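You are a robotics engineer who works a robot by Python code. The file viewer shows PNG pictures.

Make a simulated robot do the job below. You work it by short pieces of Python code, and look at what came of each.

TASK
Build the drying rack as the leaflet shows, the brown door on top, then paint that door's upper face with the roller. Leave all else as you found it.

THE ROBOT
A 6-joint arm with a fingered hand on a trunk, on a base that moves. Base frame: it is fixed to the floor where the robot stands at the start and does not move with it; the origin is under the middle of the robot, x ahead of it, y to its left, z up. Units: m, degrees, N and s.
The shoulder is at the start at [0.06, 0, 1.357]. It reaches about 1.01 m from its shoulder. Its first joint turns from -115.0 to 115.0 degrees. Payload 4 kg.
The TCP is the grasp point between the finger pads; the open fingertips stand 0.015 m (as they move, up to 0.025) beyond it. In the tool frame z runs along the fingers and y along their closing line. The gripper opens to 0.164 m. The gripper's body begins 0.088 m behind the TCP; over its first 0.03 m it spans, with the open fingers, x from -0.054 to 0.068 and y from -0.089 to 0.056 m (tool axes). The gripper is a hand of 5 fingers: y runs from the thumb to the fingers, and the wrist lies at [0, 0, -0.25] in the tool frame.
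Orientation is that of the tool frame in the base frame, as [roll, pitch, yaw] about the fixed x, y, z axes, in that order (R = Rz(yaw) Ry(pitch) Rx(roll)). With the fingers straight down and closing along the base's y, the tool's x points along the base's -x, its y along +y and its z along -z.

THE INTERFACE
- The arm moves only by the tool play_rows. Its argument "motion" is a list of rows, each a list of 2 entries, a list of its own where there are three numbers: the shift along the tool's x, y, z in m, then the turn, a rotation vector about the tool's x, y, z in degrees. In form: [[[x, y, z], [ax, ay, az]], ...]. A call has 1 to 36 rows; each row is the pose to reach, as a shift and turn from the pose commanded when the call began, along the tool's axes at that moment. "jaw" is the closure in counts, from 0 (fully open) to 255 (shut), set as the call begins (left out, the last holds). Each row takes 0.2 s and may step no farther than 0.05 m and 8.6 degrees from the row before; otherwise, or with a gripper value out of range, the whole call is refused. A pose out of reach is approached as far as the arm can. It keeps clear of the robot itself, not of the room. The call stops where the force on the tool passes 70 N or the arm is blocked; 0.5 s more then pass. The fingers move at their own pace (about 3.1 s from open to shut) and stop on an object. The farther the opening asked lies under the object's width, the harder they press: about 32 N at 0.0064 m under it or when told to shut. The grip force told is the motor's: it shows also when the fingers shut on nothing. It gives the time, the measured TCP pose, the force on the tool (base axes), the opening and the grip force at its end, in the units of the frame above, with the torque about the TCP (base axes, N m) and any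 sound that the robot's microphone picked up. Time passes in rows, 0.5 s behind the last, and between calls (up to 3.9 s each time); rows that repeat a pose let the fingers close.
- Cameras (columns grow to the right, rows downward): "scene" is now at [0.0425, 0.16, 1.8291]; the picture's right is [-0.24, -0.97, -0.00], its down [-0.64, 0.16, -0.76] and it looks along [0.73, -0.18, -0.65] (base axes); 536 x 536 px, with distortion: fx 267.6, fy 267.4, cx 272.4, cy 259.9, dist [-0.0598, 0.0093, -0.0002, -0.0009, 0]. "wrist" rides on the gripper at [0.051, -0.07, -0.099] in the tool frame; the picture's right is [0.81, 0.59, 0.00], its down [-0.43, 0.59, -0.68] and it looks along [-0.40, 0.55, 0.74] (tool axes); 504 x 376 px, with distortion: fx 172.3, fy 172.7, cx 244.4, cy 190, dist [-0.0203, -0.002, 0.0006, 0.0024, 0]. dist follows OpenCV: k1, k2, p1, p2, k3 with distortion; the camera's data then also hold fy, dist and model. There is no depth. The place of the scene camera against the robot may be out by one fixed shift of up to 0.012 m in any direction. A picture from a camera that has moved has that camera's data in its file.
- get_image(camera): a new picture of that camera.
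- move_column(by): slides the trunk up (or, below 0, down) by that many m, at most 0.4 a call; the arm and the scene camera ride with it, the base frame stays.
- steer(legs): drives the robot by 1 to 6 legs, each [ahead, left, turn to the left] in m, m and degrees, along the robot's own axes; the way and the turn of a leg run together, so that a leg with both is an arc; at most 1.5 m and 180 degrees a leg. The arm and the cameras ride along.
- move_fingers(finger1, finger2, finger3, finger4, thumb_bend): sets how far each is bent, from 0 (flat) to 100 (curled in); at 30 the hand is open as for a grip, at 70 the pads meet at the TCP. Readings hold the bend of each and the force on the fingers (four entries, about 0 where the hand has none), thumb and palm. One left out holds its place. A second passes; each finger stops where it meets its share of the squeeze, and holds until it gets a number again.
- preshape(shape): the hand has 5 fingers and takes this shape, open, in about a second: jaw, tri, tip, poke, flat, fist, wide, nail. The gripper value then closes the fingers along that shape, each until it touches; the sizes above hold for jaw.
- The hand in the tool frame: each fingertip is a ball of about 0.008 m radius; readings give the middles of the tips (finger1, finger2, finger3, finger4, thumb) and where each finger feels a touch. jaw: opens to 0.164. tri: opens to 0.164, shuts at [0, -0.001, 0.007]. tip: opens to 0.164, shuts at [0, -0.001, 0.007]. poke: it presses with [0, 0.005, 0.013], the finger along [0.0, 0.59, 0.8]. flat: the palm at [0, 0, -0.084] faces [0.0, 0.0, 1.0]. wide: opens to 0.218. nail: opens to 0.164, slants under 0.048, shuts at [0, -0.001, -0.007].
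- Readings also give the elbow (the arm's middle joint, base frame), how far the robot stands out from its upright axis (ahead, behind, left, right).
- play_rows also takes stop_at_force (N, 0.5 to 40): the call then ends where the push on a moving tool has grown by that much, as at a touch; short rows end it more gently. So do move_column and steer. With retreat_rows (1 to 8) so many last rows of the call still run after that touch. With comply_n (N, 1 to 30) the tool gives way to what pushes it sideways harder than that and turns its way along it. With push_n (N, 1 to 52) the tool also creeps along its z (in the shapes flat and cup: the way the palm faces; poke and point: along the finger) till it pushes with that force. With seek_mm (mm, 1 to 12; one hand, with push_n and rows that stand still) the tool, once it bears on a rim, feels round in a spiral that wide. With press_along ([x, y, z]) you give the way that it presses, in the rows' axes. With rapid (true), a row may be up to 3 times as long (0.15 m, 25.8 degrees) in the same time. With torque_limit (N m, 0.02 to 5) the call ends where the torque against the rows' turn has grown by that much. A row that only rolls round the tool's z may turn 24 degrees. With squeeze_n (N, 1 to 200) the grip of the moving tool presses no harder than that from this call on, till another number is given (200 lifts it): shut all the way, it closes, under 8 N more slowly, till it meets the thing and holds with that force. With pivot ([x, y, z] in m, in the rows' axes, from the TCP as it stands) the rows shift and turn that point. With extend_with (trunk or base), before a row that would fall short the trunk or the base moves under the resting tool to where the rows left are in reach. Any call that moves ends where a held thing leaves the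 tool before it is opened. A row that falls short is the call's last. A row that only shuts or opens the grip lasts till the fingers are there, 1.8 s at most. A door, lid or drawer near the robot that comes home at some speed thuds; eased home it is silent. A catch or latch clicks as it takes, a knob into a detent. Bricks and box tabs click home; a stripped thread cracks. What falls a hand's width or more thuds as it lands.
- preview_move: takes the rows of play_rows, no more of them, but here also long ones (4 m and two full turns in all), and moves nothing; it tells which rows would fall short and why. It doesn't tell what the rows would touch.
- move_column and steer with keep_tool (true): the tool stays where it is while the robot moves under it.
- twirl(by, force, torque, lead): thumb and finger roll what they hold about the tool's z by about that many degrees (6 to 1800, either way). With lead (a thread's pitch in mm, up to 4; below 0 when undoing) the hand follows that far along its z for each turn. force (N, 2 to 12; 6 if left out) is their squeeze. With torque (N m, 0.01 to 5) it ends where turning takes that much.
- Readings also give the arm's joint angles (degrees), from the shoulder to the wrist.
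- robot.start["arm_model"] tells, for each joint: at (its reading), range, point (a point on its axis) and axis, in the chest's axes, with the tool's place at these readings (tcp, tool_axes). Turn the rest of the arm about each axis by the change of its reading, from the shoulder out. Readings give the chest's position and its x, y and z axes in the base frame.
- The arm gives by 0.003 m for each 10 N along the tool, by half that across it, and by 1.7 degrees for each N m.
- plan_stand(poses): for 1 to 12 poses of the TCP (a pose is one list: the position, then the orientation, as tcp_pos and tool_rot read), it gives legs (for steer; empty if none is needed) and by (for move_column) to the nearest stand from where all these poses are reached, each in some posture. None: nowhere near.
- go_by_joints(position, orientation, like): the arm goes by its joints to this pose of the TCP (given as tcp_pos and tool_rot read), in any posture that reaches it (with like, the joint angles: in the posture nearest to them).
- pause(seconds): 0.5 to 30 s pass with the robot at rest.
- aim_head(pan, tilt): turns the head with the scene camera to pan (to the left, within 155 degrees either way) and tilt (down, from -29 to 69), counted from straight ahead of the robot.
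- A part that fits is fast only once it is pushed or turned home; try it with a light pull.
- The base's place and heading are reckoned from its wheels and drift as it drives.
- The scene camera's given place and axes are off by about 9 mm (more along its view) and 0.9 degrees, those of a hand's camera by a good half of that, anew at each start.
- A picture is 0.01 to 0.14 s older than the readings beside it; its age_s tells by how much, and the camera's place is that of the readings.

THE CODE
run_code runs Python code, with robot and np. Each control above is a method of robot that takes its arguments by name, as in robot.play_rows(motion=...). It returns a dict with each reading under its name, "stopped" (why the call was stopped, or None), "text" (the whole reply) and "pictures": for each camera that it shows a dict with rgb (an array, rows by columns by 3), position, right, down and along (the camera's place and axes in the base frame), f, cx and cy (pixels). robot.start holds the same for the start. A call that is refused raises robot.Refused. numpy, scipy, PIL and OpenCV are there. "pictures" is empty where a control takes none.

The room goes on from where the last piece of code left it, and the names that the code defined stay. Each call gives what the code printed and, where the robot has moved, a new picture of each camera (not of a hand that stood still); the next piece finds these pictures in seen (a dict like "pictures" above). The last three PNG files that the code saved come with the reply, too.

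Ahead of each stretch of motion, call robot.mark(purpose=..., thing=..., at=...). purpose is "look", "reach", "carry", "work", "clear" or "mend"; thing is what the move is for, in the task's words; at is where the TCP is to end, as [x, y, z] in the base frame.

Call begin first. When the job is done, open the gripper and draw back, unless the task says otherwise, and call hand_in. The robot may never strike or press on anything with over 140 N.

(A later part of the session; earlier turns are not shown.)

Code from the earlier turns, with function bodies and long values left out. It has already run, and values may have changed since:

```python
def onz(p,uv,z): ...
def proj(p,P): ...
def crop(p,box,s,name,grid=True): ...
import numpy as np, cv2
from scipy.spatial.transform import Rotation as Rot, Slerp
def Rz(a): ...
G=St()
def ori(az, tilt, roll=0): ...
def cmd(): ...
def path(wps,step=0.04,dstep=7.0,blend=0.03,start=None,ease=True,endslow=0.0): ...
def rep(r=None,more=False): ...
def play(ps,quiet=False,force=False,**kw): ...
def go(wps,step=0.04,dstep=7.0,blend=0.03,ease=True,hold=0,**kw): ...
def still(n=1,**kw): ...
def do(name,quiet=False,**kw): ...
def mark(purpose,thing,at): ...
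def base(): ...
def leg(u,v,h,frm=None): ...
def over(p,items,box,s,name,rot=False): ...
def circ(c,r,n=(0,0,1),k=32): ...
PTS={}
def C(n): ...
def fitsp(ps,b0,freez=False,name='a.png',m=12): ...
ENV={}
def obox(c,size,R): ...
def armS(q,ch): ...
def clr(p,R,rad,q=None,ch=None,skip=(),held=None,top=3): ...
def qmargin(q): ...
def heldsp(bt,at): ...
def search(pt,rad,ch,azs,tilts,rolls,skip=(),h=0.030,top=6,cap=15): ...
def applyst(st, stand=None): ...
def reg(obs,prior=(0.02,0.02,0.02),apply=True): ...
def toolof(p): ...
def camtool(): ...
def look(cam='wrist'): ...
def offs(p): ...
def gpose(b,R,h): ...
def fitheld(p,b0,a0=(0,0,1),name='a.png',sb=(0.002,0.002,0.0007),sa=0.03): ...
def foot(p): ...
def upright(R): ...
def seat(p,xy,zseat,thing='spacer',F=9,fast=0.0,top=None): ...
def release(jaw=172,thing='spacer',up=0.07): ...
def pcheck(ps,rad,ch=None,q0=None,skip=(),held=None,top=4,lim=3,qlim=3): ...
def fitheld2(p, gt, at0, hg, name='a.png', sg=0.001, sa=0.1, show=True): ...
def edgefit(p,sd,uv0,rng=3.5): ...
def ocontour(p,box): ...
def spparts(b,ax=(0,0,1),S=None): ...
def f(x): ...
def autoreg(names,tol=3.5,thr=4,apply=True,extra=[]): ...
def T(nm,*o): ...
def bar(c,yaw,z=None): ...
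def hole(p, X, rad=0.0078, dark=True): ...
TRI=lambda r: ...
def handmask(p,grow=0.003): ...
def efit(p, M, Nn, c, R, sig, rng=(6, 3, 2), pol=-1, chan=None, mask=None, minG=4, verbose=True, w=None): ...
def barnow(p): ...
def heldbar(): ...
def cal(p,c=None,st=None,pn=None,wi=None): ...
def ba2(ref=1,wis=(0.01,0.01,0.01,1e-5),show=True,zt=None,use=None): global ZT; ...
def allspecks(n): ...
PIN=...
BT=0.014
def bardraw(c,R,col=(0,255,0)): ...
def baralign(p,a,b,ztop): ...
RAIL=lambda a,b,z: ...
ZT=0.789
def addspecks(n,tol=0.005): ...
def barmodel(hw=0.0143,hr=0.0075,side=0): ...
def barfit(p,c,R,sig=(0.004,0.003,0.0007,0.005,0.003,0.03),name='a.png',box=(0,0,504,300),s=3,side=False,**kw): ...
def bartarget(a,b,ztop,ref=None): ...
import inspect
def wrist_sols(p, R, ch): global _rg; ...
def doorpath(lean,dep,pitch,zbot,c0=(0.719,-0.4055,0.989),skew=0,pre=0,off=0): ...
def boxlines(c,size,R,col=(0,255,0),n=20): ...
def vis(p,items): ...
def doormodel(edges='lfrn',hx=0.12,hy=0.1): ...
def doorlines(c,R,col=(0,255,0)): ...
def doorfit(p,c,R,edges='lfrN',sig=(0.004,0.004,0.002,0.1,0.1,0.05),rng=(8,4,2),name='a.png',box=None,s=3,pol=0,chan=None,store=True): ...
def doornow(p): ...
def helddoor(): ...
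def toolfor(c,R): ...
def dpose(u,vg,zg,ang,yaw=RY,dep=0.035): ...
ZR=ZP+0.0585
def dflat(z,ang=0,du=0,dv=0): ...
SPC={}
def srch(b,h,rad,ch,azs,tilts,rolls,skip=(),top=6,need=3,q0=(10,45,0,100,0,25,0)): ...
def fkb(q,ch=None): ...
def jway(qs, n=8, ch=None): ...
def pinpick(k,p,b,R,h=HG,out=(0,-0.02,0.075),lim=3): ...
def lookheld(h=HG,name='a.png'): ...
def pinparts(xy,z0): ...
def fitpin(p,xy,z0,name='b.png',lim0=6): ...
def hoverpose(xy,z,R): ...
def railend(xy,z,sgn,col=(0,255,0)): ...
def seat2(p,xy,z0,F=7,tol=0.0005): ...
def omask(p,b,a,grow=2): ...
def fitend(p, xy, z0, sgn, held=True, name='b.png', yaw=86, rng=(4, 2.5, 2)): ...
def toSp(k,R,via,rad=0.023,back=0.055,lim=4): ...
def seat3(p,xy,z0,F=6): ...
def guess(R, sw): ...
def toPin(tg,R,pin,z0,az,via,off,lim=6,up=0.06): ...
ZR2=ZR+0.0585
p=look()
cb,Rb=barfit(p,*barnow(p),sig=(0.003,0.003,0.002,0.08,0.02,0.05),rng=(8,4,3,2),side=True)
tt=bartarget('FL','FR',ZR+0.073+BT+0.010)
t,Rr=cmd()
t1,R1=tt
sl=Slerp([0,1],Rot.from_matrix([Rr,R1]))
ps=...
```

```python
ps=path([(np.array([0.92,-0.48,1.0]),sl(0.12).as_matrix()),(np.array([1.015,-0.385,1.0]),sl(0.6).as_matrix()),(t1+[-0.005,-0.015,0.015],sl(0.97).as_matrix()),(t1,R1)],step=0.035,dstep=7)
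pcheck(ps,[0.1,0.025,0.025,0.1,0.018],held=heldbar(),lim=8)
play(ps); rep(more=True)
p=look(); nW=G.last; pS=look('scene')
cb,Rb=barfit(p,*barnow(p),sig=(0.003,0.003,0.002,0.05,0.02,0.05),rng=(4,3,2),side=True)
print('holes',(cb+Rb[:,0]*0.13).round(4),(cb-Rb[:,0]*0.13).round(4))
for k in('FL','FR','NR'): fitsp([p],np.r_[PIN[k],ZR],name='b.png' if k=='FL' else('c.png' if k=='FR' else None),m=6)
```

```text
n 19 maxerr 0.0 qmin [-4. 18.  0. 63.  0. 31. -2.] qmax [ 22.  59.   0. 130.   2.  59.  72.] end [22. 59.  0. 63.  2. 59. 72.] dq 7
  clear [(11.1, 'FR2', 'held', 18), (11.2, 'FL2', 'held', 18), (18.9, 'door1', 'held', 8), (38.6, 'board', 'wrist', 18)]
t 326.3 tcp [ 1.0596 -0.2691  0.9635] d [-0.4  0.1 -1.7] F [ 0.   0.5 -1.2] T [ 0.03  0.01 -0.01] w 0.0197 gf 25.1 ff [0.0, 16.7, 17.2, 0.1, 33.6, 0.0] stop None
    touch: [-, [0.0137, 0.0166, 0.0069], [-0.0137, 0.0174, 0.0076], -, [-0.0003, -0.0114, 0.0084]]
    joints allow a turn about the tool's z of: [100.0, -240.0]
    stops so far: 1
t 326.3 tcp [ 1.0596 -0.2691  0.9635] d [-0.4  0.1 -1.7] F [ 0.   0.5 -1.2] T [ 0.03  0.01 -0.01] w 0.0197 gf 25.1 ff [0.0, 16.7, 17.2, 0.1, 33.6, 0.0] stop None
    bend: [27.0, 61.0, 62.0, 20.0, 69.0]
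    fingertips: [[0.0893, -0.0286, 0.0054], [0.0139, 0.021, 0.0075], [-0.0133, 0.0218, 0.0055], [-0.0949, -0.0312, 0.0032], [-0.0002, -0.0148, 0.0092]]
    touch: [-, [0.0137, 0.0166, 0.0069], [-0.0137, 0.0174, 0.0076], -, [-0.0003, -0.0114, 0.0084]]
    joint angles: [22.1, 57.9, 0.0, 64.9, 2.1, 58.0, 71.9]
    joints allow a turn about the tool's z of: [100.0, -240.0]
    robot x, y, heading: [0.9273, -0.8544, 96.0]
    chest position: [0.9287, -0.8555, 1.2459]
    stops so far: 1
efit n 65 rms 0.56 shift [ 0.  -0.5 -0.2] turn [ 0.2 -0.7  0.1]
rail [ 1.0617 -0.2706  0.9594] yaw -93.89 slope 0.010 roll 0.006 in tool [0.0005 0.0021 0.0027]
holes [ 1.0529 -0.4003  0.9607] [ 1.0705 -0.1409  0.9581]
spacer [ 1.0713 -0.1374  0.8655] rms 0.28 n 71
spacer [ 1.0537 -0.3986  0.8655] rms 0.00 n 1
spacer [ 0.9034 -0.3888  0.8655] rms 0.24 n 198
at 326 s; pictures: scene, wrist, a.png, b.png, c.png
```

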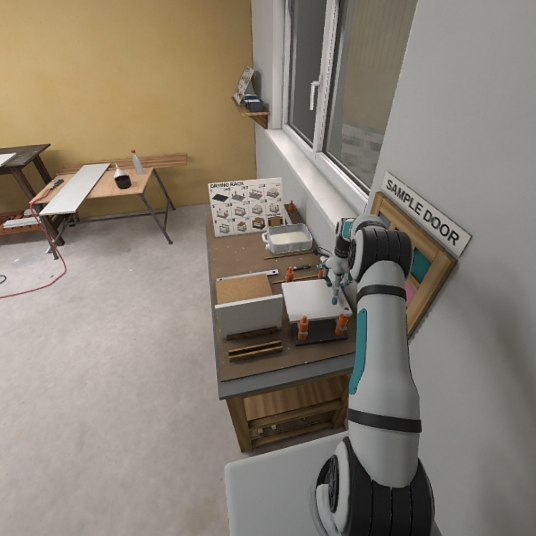

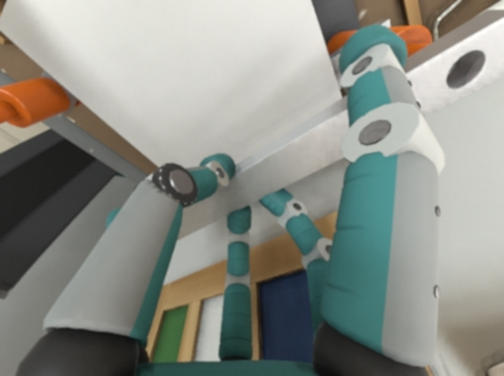

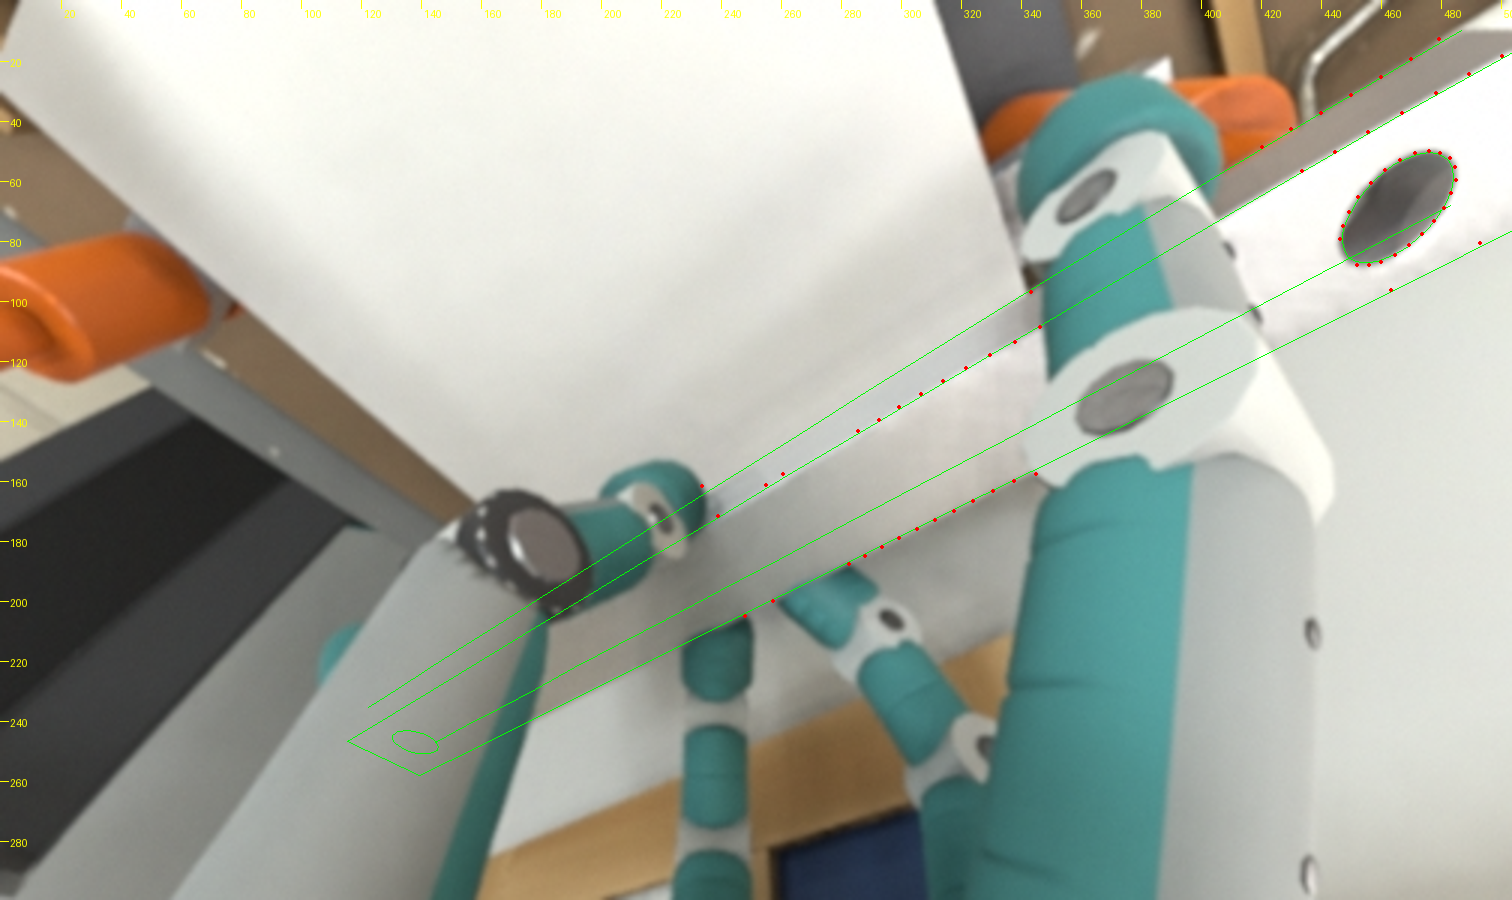

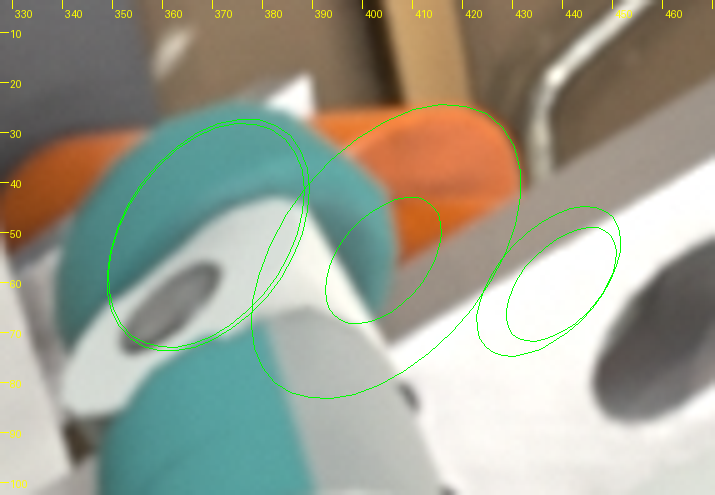

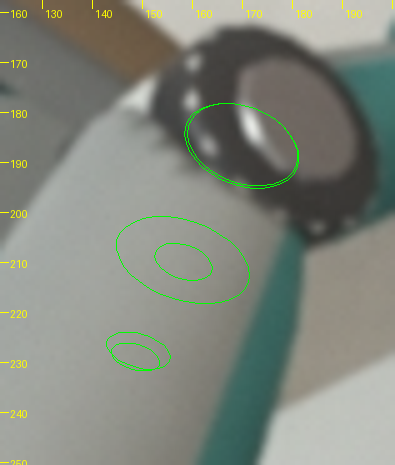

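```python
PIN['FL']=np.array([1.0712,-0.138]); PIN['FR']=np.array([1.0537,-0.3975])
t1,R1=baralign(p,'FL','FR',ZR+0.073+BT+0.004); print(t1-cmd()[0],np.degrees(Rot.from_matrix(R1@cmd()[1].T).as_rotvec()))
mark('work','rail',t1-[0,0,0.033])
go([(t1,R1)],step=0.005,quiet=True)
r=go([(t1+[0,0,-0.040],R1)],step=0.003,ease=False,stop_at_force=4.5)
p=look(); pS=look('scene')
cb,Rb=barfit(p,*barnow(p),sig=(0.002,0.002,0.002,0.05,0.03,0.03),rng=(6,3,2),side=True); print('target',ZR2)
crop(pS,(280,240,370,350),9,'b.png')
```

```text
[ 0.0008  0.0028 -0.0029] [0.5942 0.3241 0.0319]
t 330.4 tcp [ 1.0612 -0.2681  0.9277] d [ 0.4 -1.6  5.4] F [ 0.5  0.6 -0.8] T [-0.02 -0.01 -0.01] w 0.0202 gf 25.0 ff [0.1, 17.6, 17.9, 0.0, 34.8, 0.1] stop stopped in row 14: the force on the tool changed by as much as was asked; the commanded pose now lies on the row's line, as far along as the tool got
    touch: [-, [0.0152, 0.0162, 0.0072], [-0.0141, 0.017, 0.008], -, [-0.0001, -0.0118, 0.0081]]
    joints allow a turn about the tool's z of: [100.0, -240.0]
    stops so far: 1
    stopped in row 14: the force on the tool changed by as much as was asked; the commanded pose now lies on the row's line, as far along as the tool got
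efit n 74 rms 0.65 shift [ 0.8  1.8 -2. ] turn [1.66 1.68 1.01]
rail [ 1.0642 -0.2692  0.9243] yaw -92.84 slope -0.024 roll 0.028 in tool [-0.0003  0.0039  0.0046]
target 0.924
at 330 s; pictures: scene, wrist, a.png, b.png
```

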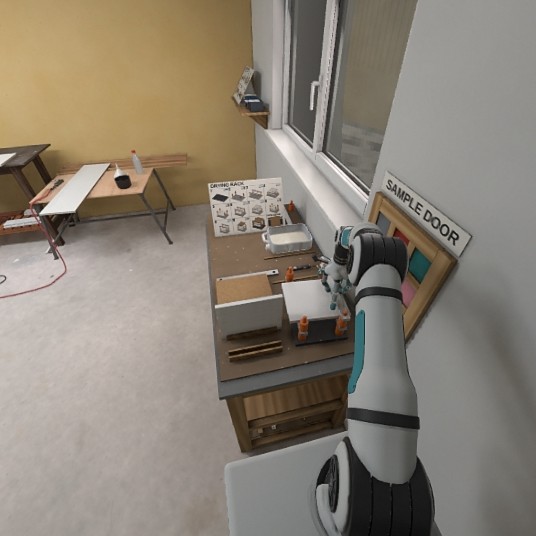

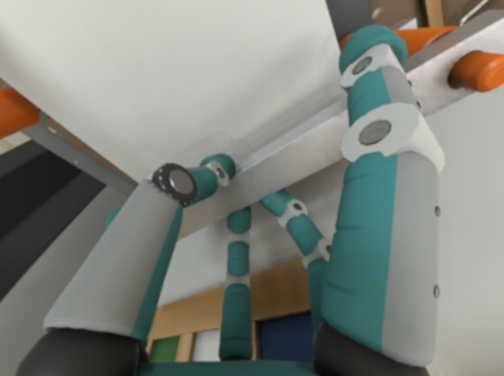

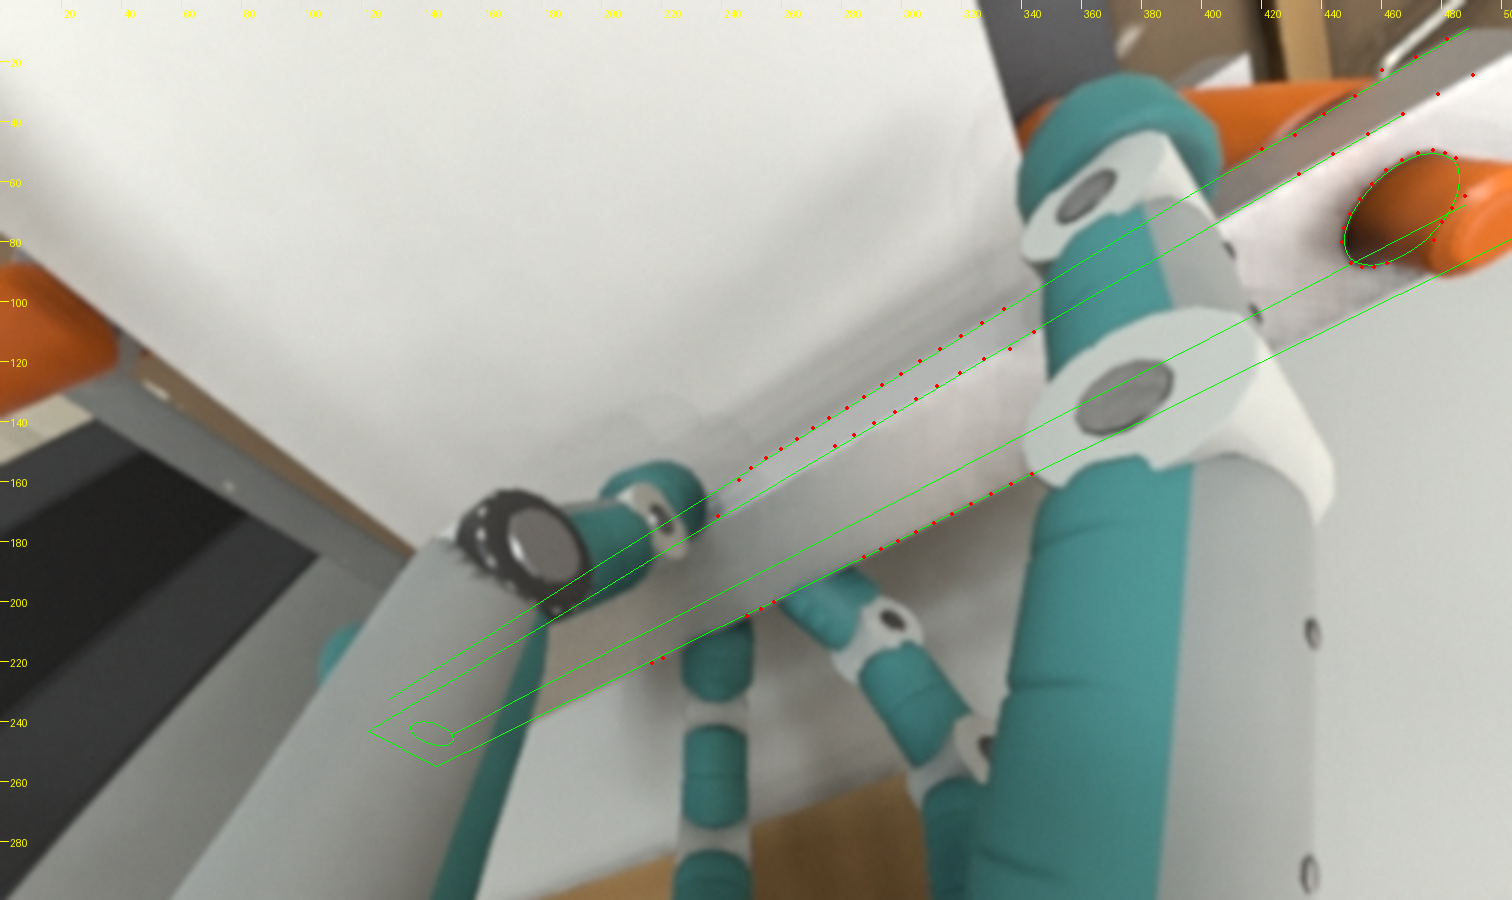

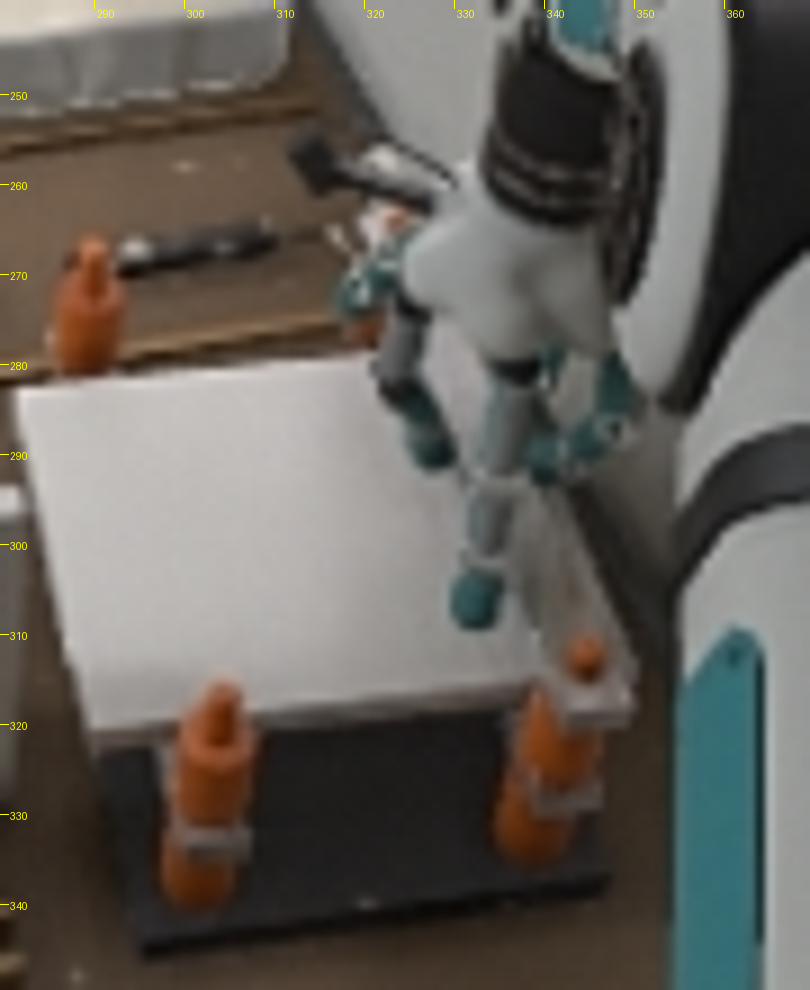

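```python
ENV['railF2']=obox([1.0625,-0.2685,ZR2-0.007],[0.3,0.028,0.014],Rz(86))
t,Rr=cmd(); Rv=ori(0.8,0,0)
ps=path([(t+[-0.002,0,0.045],Rr),(np.array([0.97,-0.32,1.06]),Rv),(np.array([0.82,-0.40,1.10]),Rv)],step=0.04); pcheck(ps[1:],[0.11,0.032,0.032,0.11,0.032])
mark('clear','rail',t+[0,0,0.05]); still(2,jaw=182,quiet=True); print(np.array(G.r['fingertips']).round(3).tolist())
play(ps,quiet=True)
b0=base(); way=[(0.48,-0.95,62),(0.19,-0.68,0),(0.215,-0.15,0)]; legs=[]; f_=b0
for w_ in way: legs.append(leg(*w_,frm=f_)); f_=np.array(w_)
print(legs)
mark('reach','rail',[0.877,-0.005,0.806])
do('steer',legs=legs); G.stand=9; print(base())
pS=look('scene'); nS=G.last; p=look(); nW=G.last
```

```text
n 10 maxerr 0.0 qmin [ 1. 20.  0. 65.  0. 53. 71.] qmax [ 22.  58.   0. 107.   3.  58.  89.] end [  1.  20.   0. 107.   0.  53.  89.] dq 7
  clear [(26.8, 'railF2', 'tip2', 0), (41.6, 'board', 'prox1', 0), (43.2, 'sill', 'prox1', 0), (44.8, 'FR2', 'tip3', 0)]
[[0.113, -0.037, -0.012], [0.018, 0.025, 0.007], [-0.018, 0.025, 0.007], [-0.111, -0.036, -0.009], [0.0, -0.03, 0.006]]
[[-0.06976527947268919, 0.33676376120747353, -28.81461046514761], [-0.11504987980530125, 0.4000298008344666, -62.0], [0.024999999999999994, 0.53, 0.0]]
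t 344.8 tcp [ 0.7727 -0.1544  1.1011] d [0.2 0.8 0.4] F [1.2 0.2 0.2] T [-0.02  0.   -0.02] w 0.046 gf 0.1 ff [0.1, 0.0, 0.0, 0.1, 0.1, 0.1] stop None
    bend: [0.0, 59.0, 59.0, 0.0, 59.0]
    fingertips: [[0.1131, -0.0367, -0.0115], [0.0181, 0.0249, 0.007], [-0.0179, 0.0247, 0.0067], [-0.1119, -0.0364, -0.01], [0.0001, -0.0305, 0.0063]]
    joint angles: [0.7, 20.2, 0.0, 106.8, -0.2, 53.0, 89.7]
    robot x, y, heading: [0.2439, -0.1109, 6.4]
    chest position: [0.2456, -0.1103, 1.2461]
    stops so far: 1
    cut short: leg 2
[ 0.2067 -0.159   1.2146]
at 345 s; pictures: scene, wrist
```

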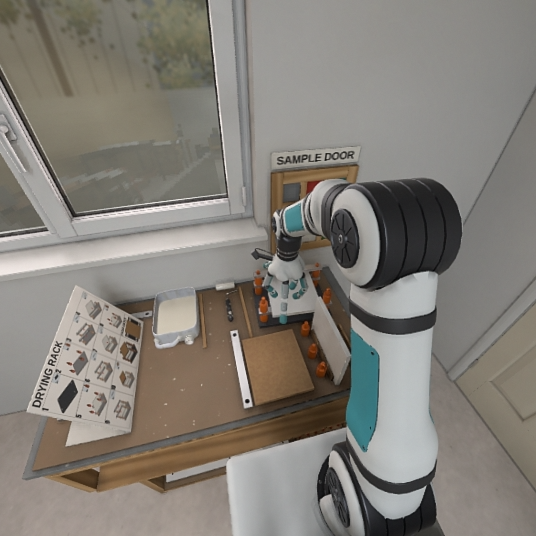

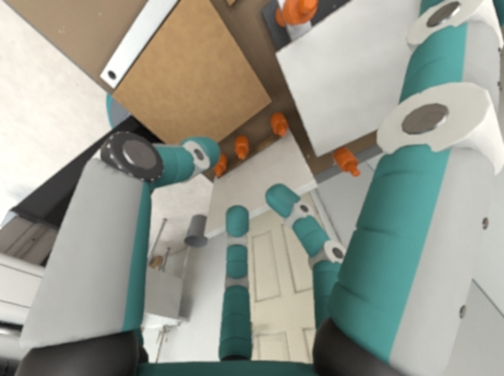

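```python
print(G.r['text'])
over(pS,vis(pS,[(circ(PTS[k],0.003),(0,255,0)) for k in PTS if k[0]=='t']+[(circ(np.r_[PIN[k],ZR+0.073],0.007),(0,255,255)) for k in PIN]),(100,250,360,440),5,'a.png')
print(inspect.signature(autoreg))
```

```text
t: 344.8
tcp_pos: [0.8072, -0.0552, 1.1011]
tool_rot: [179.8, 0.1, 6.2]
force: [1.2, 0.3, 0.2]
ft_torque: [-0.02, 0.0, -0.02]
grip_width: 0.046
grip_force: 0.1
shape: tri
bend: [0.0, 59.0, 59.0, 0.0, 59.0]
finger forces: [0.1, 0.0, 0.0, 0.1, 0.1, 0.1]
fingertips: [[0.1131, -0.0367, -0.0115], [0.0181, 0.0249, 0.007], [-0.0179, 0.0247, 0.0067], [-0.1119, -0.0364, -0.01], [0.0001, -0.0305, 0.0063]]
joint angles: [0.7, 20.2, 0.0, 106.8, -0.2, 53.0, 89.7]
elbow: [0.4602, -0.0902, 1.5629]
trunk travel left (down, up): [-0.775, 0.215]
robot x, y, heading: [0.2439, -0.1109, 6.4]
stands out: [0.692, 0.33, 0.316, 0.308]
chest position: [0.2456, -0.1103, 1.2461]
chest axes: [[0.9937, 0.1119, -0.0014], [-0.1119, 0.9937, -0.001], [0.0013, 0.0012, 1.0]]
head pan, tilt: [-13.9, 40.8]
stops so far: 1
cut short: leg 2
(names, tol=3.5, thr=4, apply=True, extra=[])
at 345 s; pictures: a.png
```

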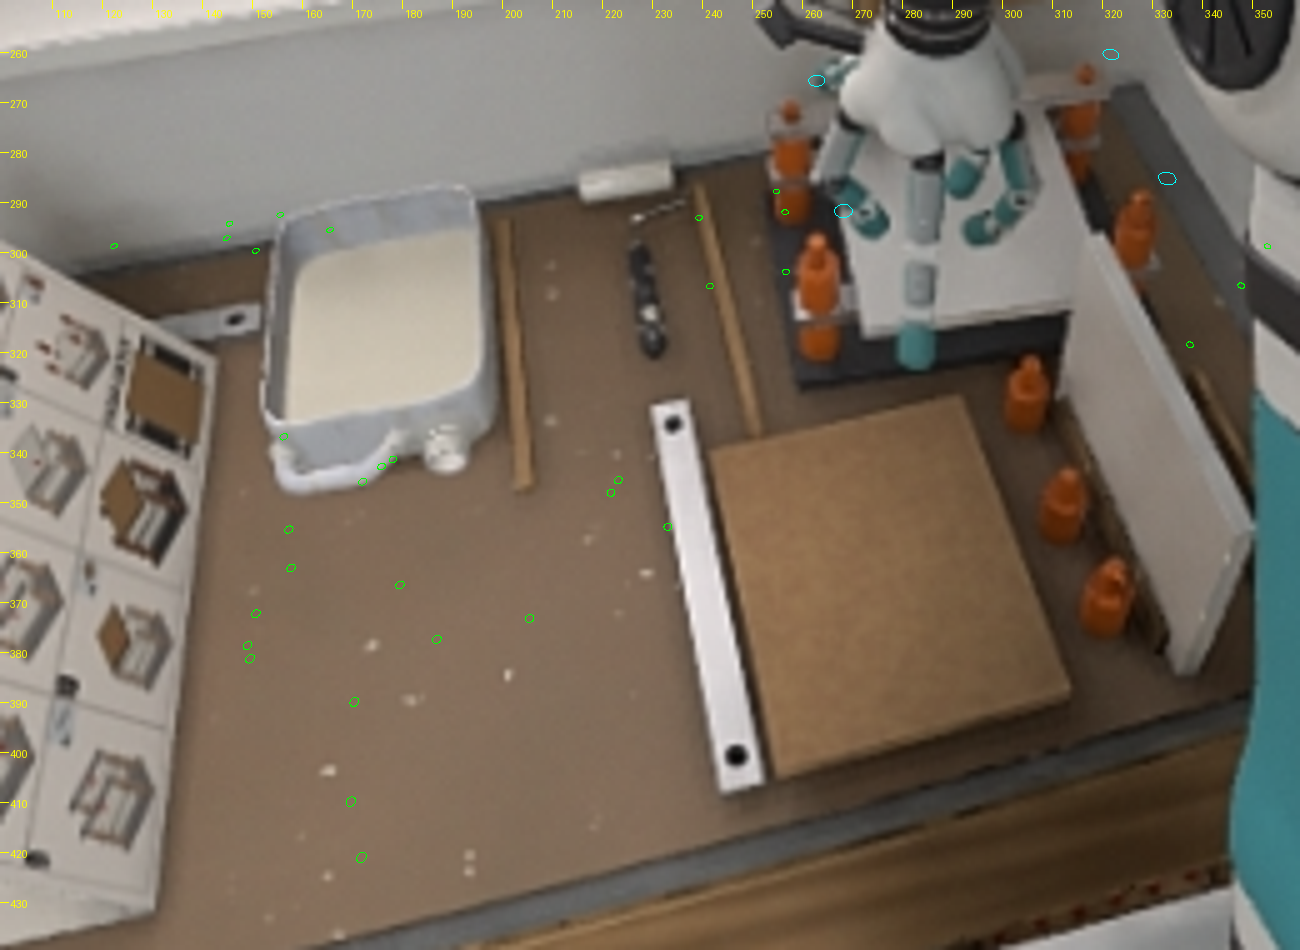

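```python
def nearpt(p,uv):
    ks=[k for k in PTS if k[0]=='t']; d=np.linalg.norm(proj(p,np.array([PTS[k] for k in ks]))-uv,axis=1); return ks[d.argmin()]
obs=[(nS,np.r_[PIN[k],ZR+0.073],uv) for k,uv in dict(FL=(257.5,271),FR=(316.7,263.7),NL=(263,297.5),NR=(327.5,289)).items()]+[(nS,'h1f',(234,334.2))]
obs+=[(nS,nearpt(pS,a_),b_) for a_,b_ in (((233,355),(228.7,364)),((179.5,366.5),(174,378.5)),((205.5,373),(201,384.5)))]
reg(obs,prior=(0.05,0.05,0.05)); autoreg([nS]); pS=C(nS); p=C(nW); print(base())
for k in 'BCD': SPC[k]=fitsp([p],ENV[k][1],name=None,m=8); print(ENV[k][1])
cb,Rb=barfit(p,[0.749,-0.005,ZT+BT],Rz(0.5),rng=(8,4,2))
over(pS,vis(pS,[(circ(PTS[k],0.003),(0,255,0)) for k in PTS if k[0]=='t']+[(circ(np.r_[PIN[k],ZR+0.073],0.007),(0,255,255)) for k in PIN]+bardraw(cb,Rb)),(100,250,360,440),5,'b.png')
```

```text
stand [ 31.17 -23.36  -2.34] res [[-0.8, -0.1], [-0.5, 0.0], [0.1, 0.4], [1.1, 0.1], [0.2, 0.1], [0.2, -0.0], [-0.2, -0.2], [-0.0, -0.2]]
['t1', 't2', 't3', 't4', 't5', 't6', 't10', 't14', 'ta58']
stand [ 0.32 -0.49 -0.16] res [[-0.1, -0.0], [0.1, 0.2], [-0.3, -0.0], [-0.0, 0.0], [-0.1, 0.0], [-0.3, 0.1], [-0.1, 0.1], [0.4, 0.1], [1.2, -2.7]]
[ 0.2318 -0.1548 -1.2816]
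spacer [ 0.8241 -0.278   0.7894] rms 0.24 n 86
[ 0.8266 -0.2762  0.7894]
spacer [ 0.7262 -0.2717  0.7894] rms 0.16 n 83
[ 0.7299 -0.2704  0.7894]
spacer [ 0.6519 -0.2768  0.7894] rms 0.26 n 46
[ 0.6543 -0.2771  0.7894]
efit n 114 rms 0.30 shift [-1.5 -0.4 -0.3] turn [-0.09 -0.02 -0.08]
rail [ 0.7475 -0.0054  0.8027] yaw 0.42 slope 0.000 roll -0.002 in tool [-0.052  -0.1695  0.2971]
at 345 s; pictures: a.png, b.png
```

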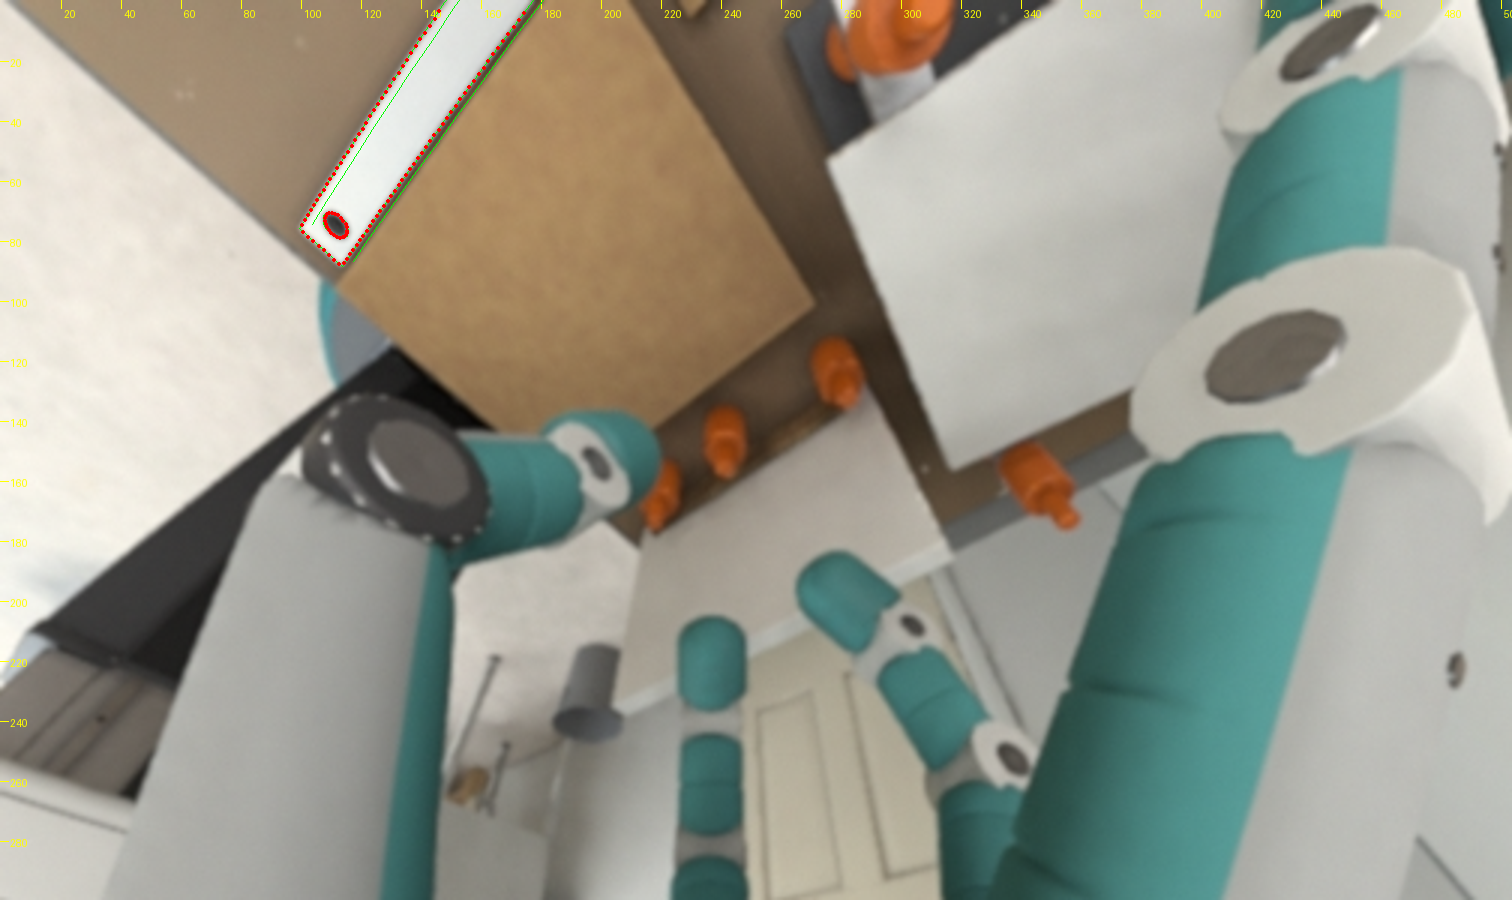

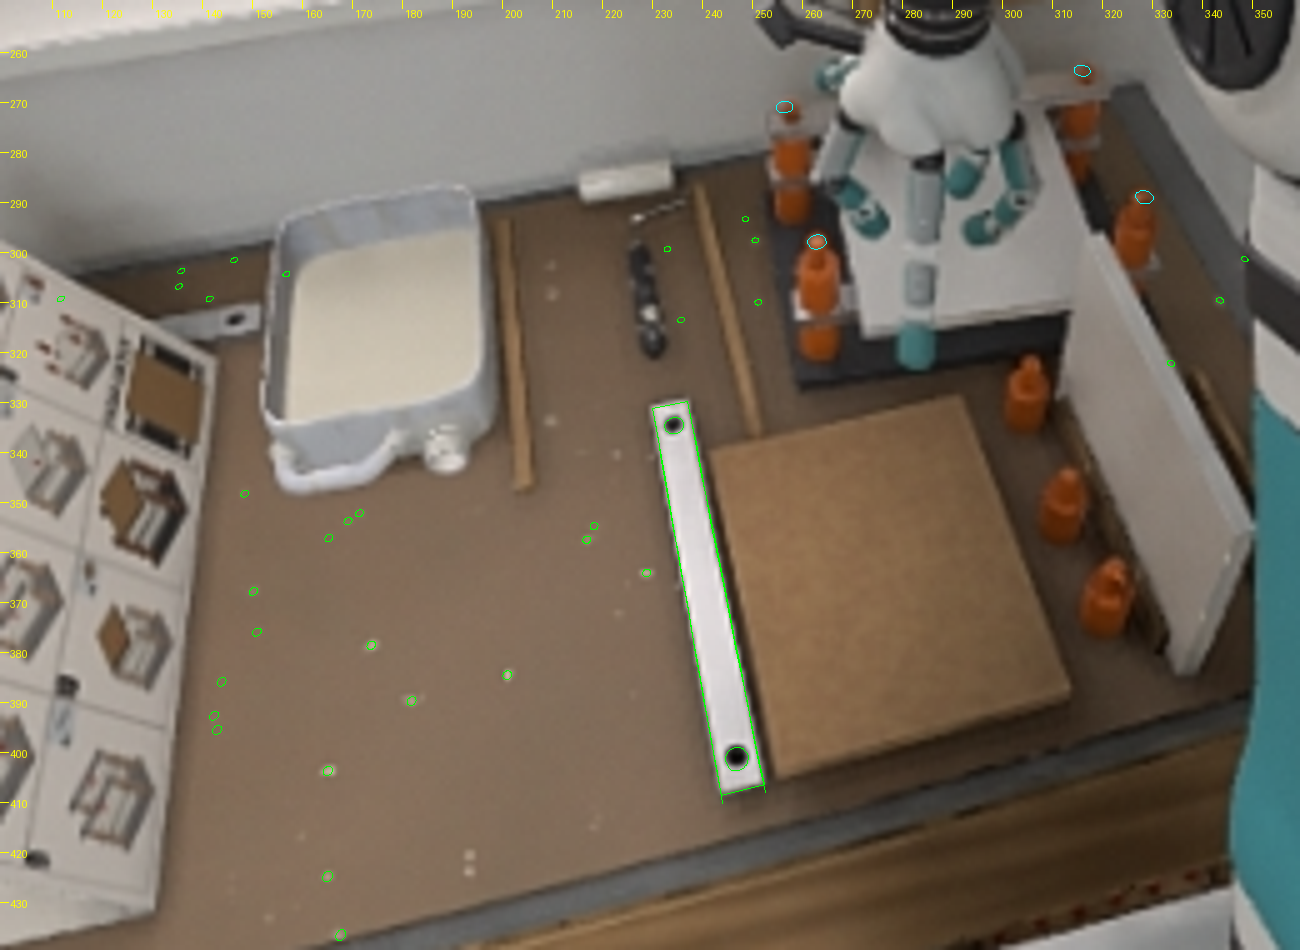

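```python
print(ENV['brown'],ENV['stripR'],ENV['roller'])
Rb1=ori(-89.6,0,0); c1=np.array([0.7485,-0.0052]); ax=Rz(0.4)[:,0]
def railgrip(c,R,s=0,z=ZT+0.0165,yb=-0.002): return np.r_[c[:2],z]+R[:,0]*s-R[:,1]*yb
tg=railgrip(c1,Rb1,0.127); RADT=[0.117,0.03,0.03,0.117,0.03]
print(tg,clr(tg,Rb1,RADT,skip=('b1','table'),top=5))
ps=path([(tg+[-0.01,0.0,0.14],Rb1),(tg+[0,0,0.05],Rb1)],step=0.045); pcheck(ps,RADT)
mark('reach','rail',tg); play(ps,jaw=186)
p=look(); cb,Rb=barfit(p,np.r_[c1,ZT+BT],Rz(0.4),rng=(8,4,2))
print(onz(p,proj(p,PTS['dFL'])[0],0.823)); over(p,vis(p,boxlines(ENV['brown'][1],ENV['brown'][2]*2,ENV['brown'][3])),(0,0,504,376),3,'b.png')
```

```text
('b', array([ 0.7165, -0.1265,  0.8085]), array([0.1195, 0.1005, 0.0165]), array([[1., 0., 0.],
       [0., 1., 0.],
       [0., 0., 1.]])) ('b', array([ 0.996 , -0.065 ,  0.7945]), array([0.139 , 0.007 , 0.0025]), array([[1., 0., 0.],
       [0., 1., 0.],
       [0., 0., 1.]])) ('b', array([ 1.0085, -0.0015,  0.803 ]), array([0.0615, 0.0125, 0.011 ]), array([[1., 0., 0.],
       [0., 1., 0.],
       [0., 0., 1.]]))
[ 0.8755 -0.0063  0.8055] [(-0.5, 'brown', 'mid2'), (11.1, 'roller', 'tip0'), (12.8, 'stripR', 'tip1'), (44.5, 'railN1', 'prox1'), (48.5, 'plate', 'mid1')]
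n 10 maxerr 0.0 qmin [-16.  22.   0.  83.   0.  38.  89.] qmax [  0.  58.   0. 106.   0.  52. 104.] end [-16.  58.   0.  83.   0.  38. 104.] dq 5
  clear [(22.5, 'brown', 'tip2', 9), (41.8, 'b1', 'tip2', 9), (48.3, 'NL2', 'prox1', 9), (49.1, 'stripR', 'tip2', 9)]
t 347.1 tcp [ 0.8739 -0.0049  0.8543] d [-1.6  1.4 -1.2] F [-0.2 -0.1  0.4] T [0.   0.02 0.02] w 0.0446 gf 0.0 ff [0.0, 0.0, 0.0, 0.1, 0.0, 0.1] stop None
    joints allow a turn about the tool's z of: [60.0, -270.0]
    stops so far: 1
efit n 76 rms 0.27 shift [ 0.5  1.6 -0.5] turn [0.06 0.04 0.07]
rail [ 0.749  -0.0036  0.8025] yaw 0.47 slope -0.001 roll 0.001 in tool [-0.1247 -0.0027  0.0515]
[[ 0.8353 -0.0267  0.823 ]]
at 347 s; pictures: scene, wrist, a.png, b.png
```

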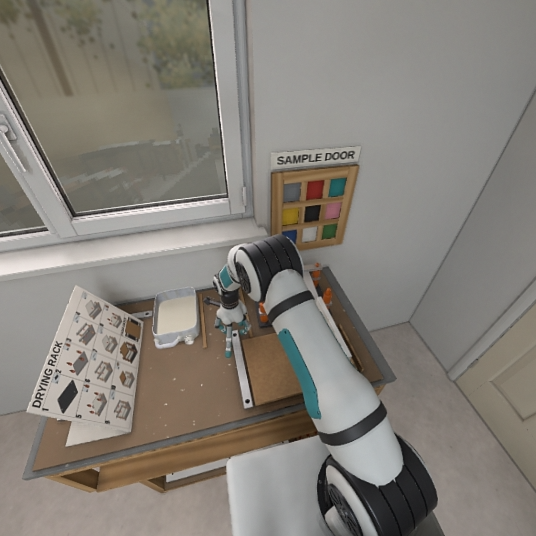

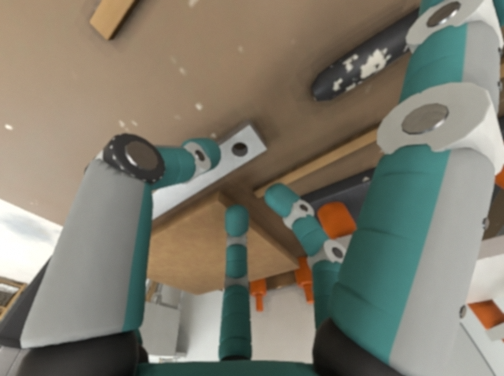

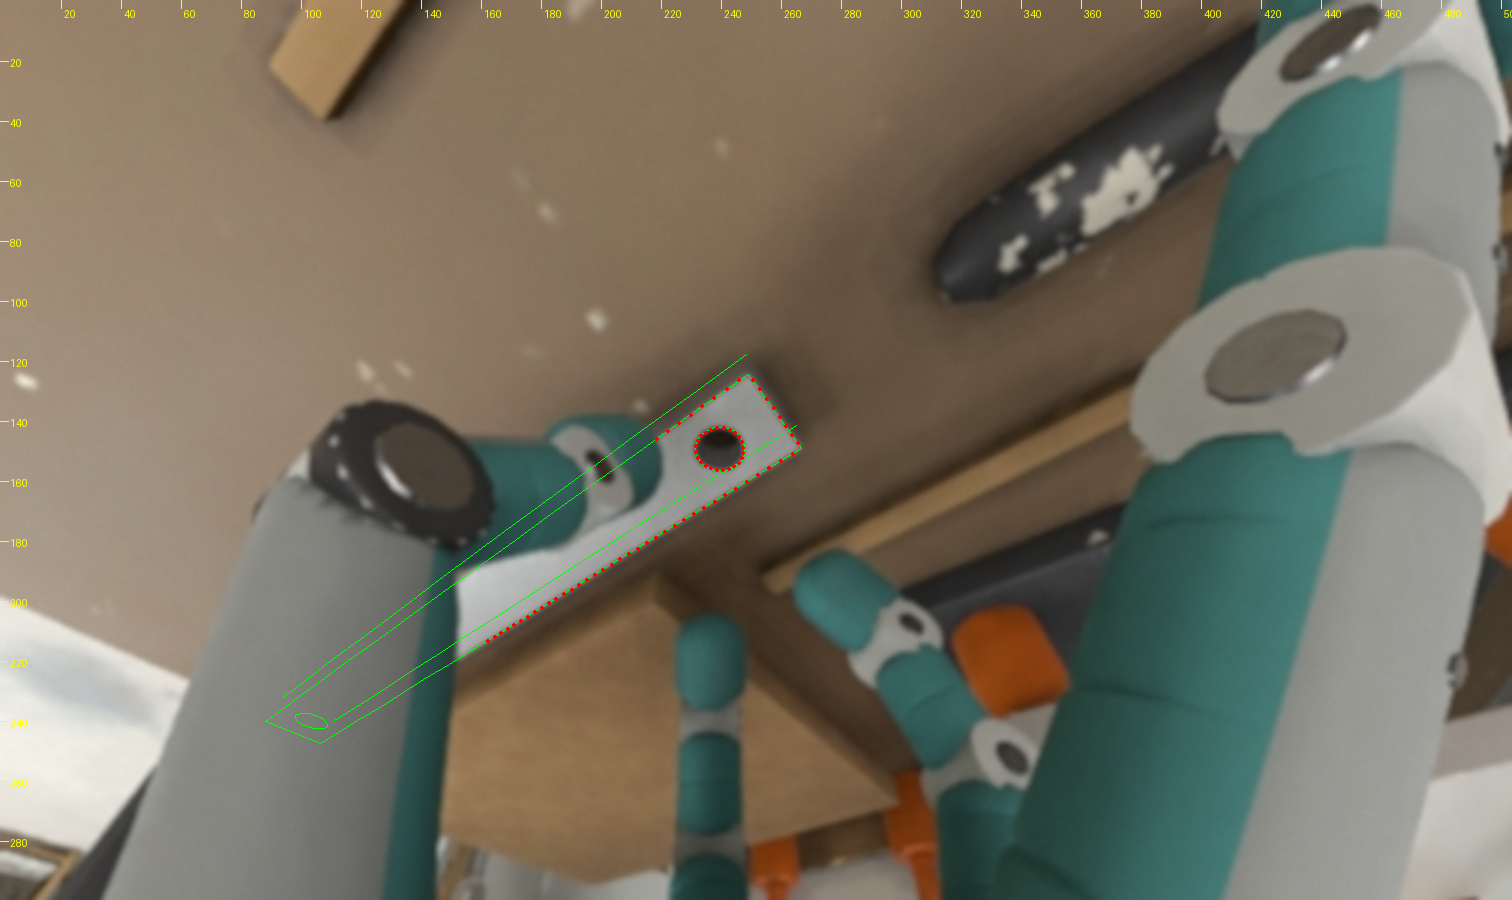

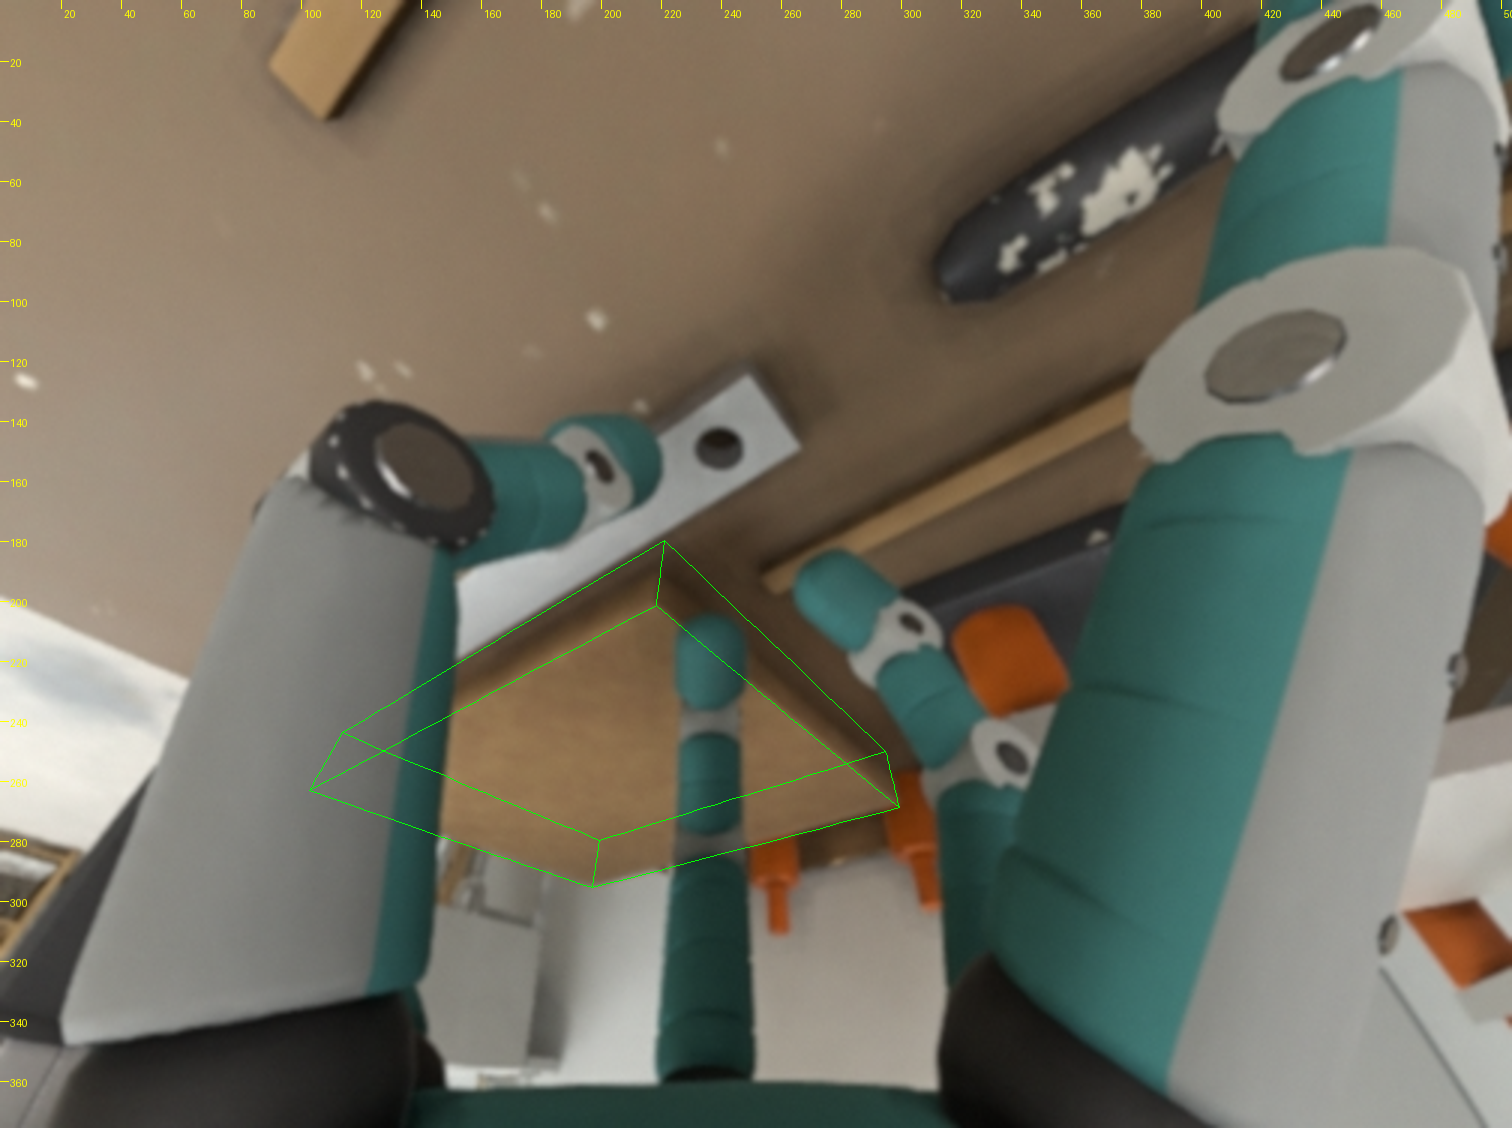

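```python
o=offs(p); Rb1=ori(-89.5,0,0)
tg=railgrip(cb,Rb1,0.1315); print(clr(tg,Rb1,RADT,skip=('b1','table'),top=3))
go([(tg+o+[0,0,0.015],Rb1)],step=0.02,quiet=True)
r=go([(tg+o,Rb1)],step=0.005,ease=False,stop_at_force=4,quiet=True); assert not r['stopped']
still(4,jaw=255,squeeze_n=20); print(np.array(G.r['fingertips']).round(4).tolist())
mark('work','rail',tg+[0,0.05,0])
go([(tg+o+[0,0.05,0.0007],Rb1)],step=0.014)
p=look(); cb2,Rb2=barfit(p,cb+[0,0.05,0],Rz(0.5),sig=(0.004,0.005,0.001,0.02,0.01,0.06),rng=(10,5,2))
```

```text
[(4.4, 'brown', 'mid2'), (13.0, 'roller', 'tip0'), (14.1, 'stripR', 'tip2')]
t 351.2 tcp [ 0.8816 -0.0044  0.8058] d [-0.4  0.6 -2.1] F [ 0.9 -0.1 -0.5] T [ 0.04 -0.03  0.  ] w 0.028 gf 20.1 ff [0.0, 10.4, 10.7, 0.0, 21.1, 0.0] stop None
    mean force: [-0.14, 0.05, 0.1]
    touch: [-, [0.0096, 0.0132, 0.0054], [-0.0089, 0.0123, 0.0055], -, [-0.0001, -0.0142, 0.0055]]
    joints allow a turn about the tool's z of: [60.0, -270.0]
    stops so far: 1
[[0.0917, -0.0307, 0.0041], [0.0095, 0.0171, 0.0037], [-0.0094, 0.018, 0.0054], [-0.0925, -0.0308, 0.0044], [0.0004, -0.0203, 0.0063]]
t 352.9 tcp [0.8827 0.0451 0.8071] d [ 0.7  0.1 -1.5] F [0.4 0.8 0.2] T [-0.02 -0.04  0.09] w 0.028 gf 19.6 ff [0.0, 11.3, 11.8, 0.0, 22.8, 0.0] stop None
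    touch: [-, [0.0106, 0.0123, 0.007], [-0.0096, 0.0121, 0.0057], -, [-0.0002, -0.0155, 0.0064]]
    joints allow a turn about the tool's z of: [60.0, -280.0]
    stops so far: 1
efit n 45 rms 0.25 shift [ 0.2 -1.1  0.4] turn [-0.13 -0.06  0.57]
rail [0.7492 0.0453 0.8029] yaw 1.07 slope 0.001 roll -0.002 in tool [-0.1329 -0.0001  0.0037]
at 353 s; pictures: scene, wrist, a.png
```

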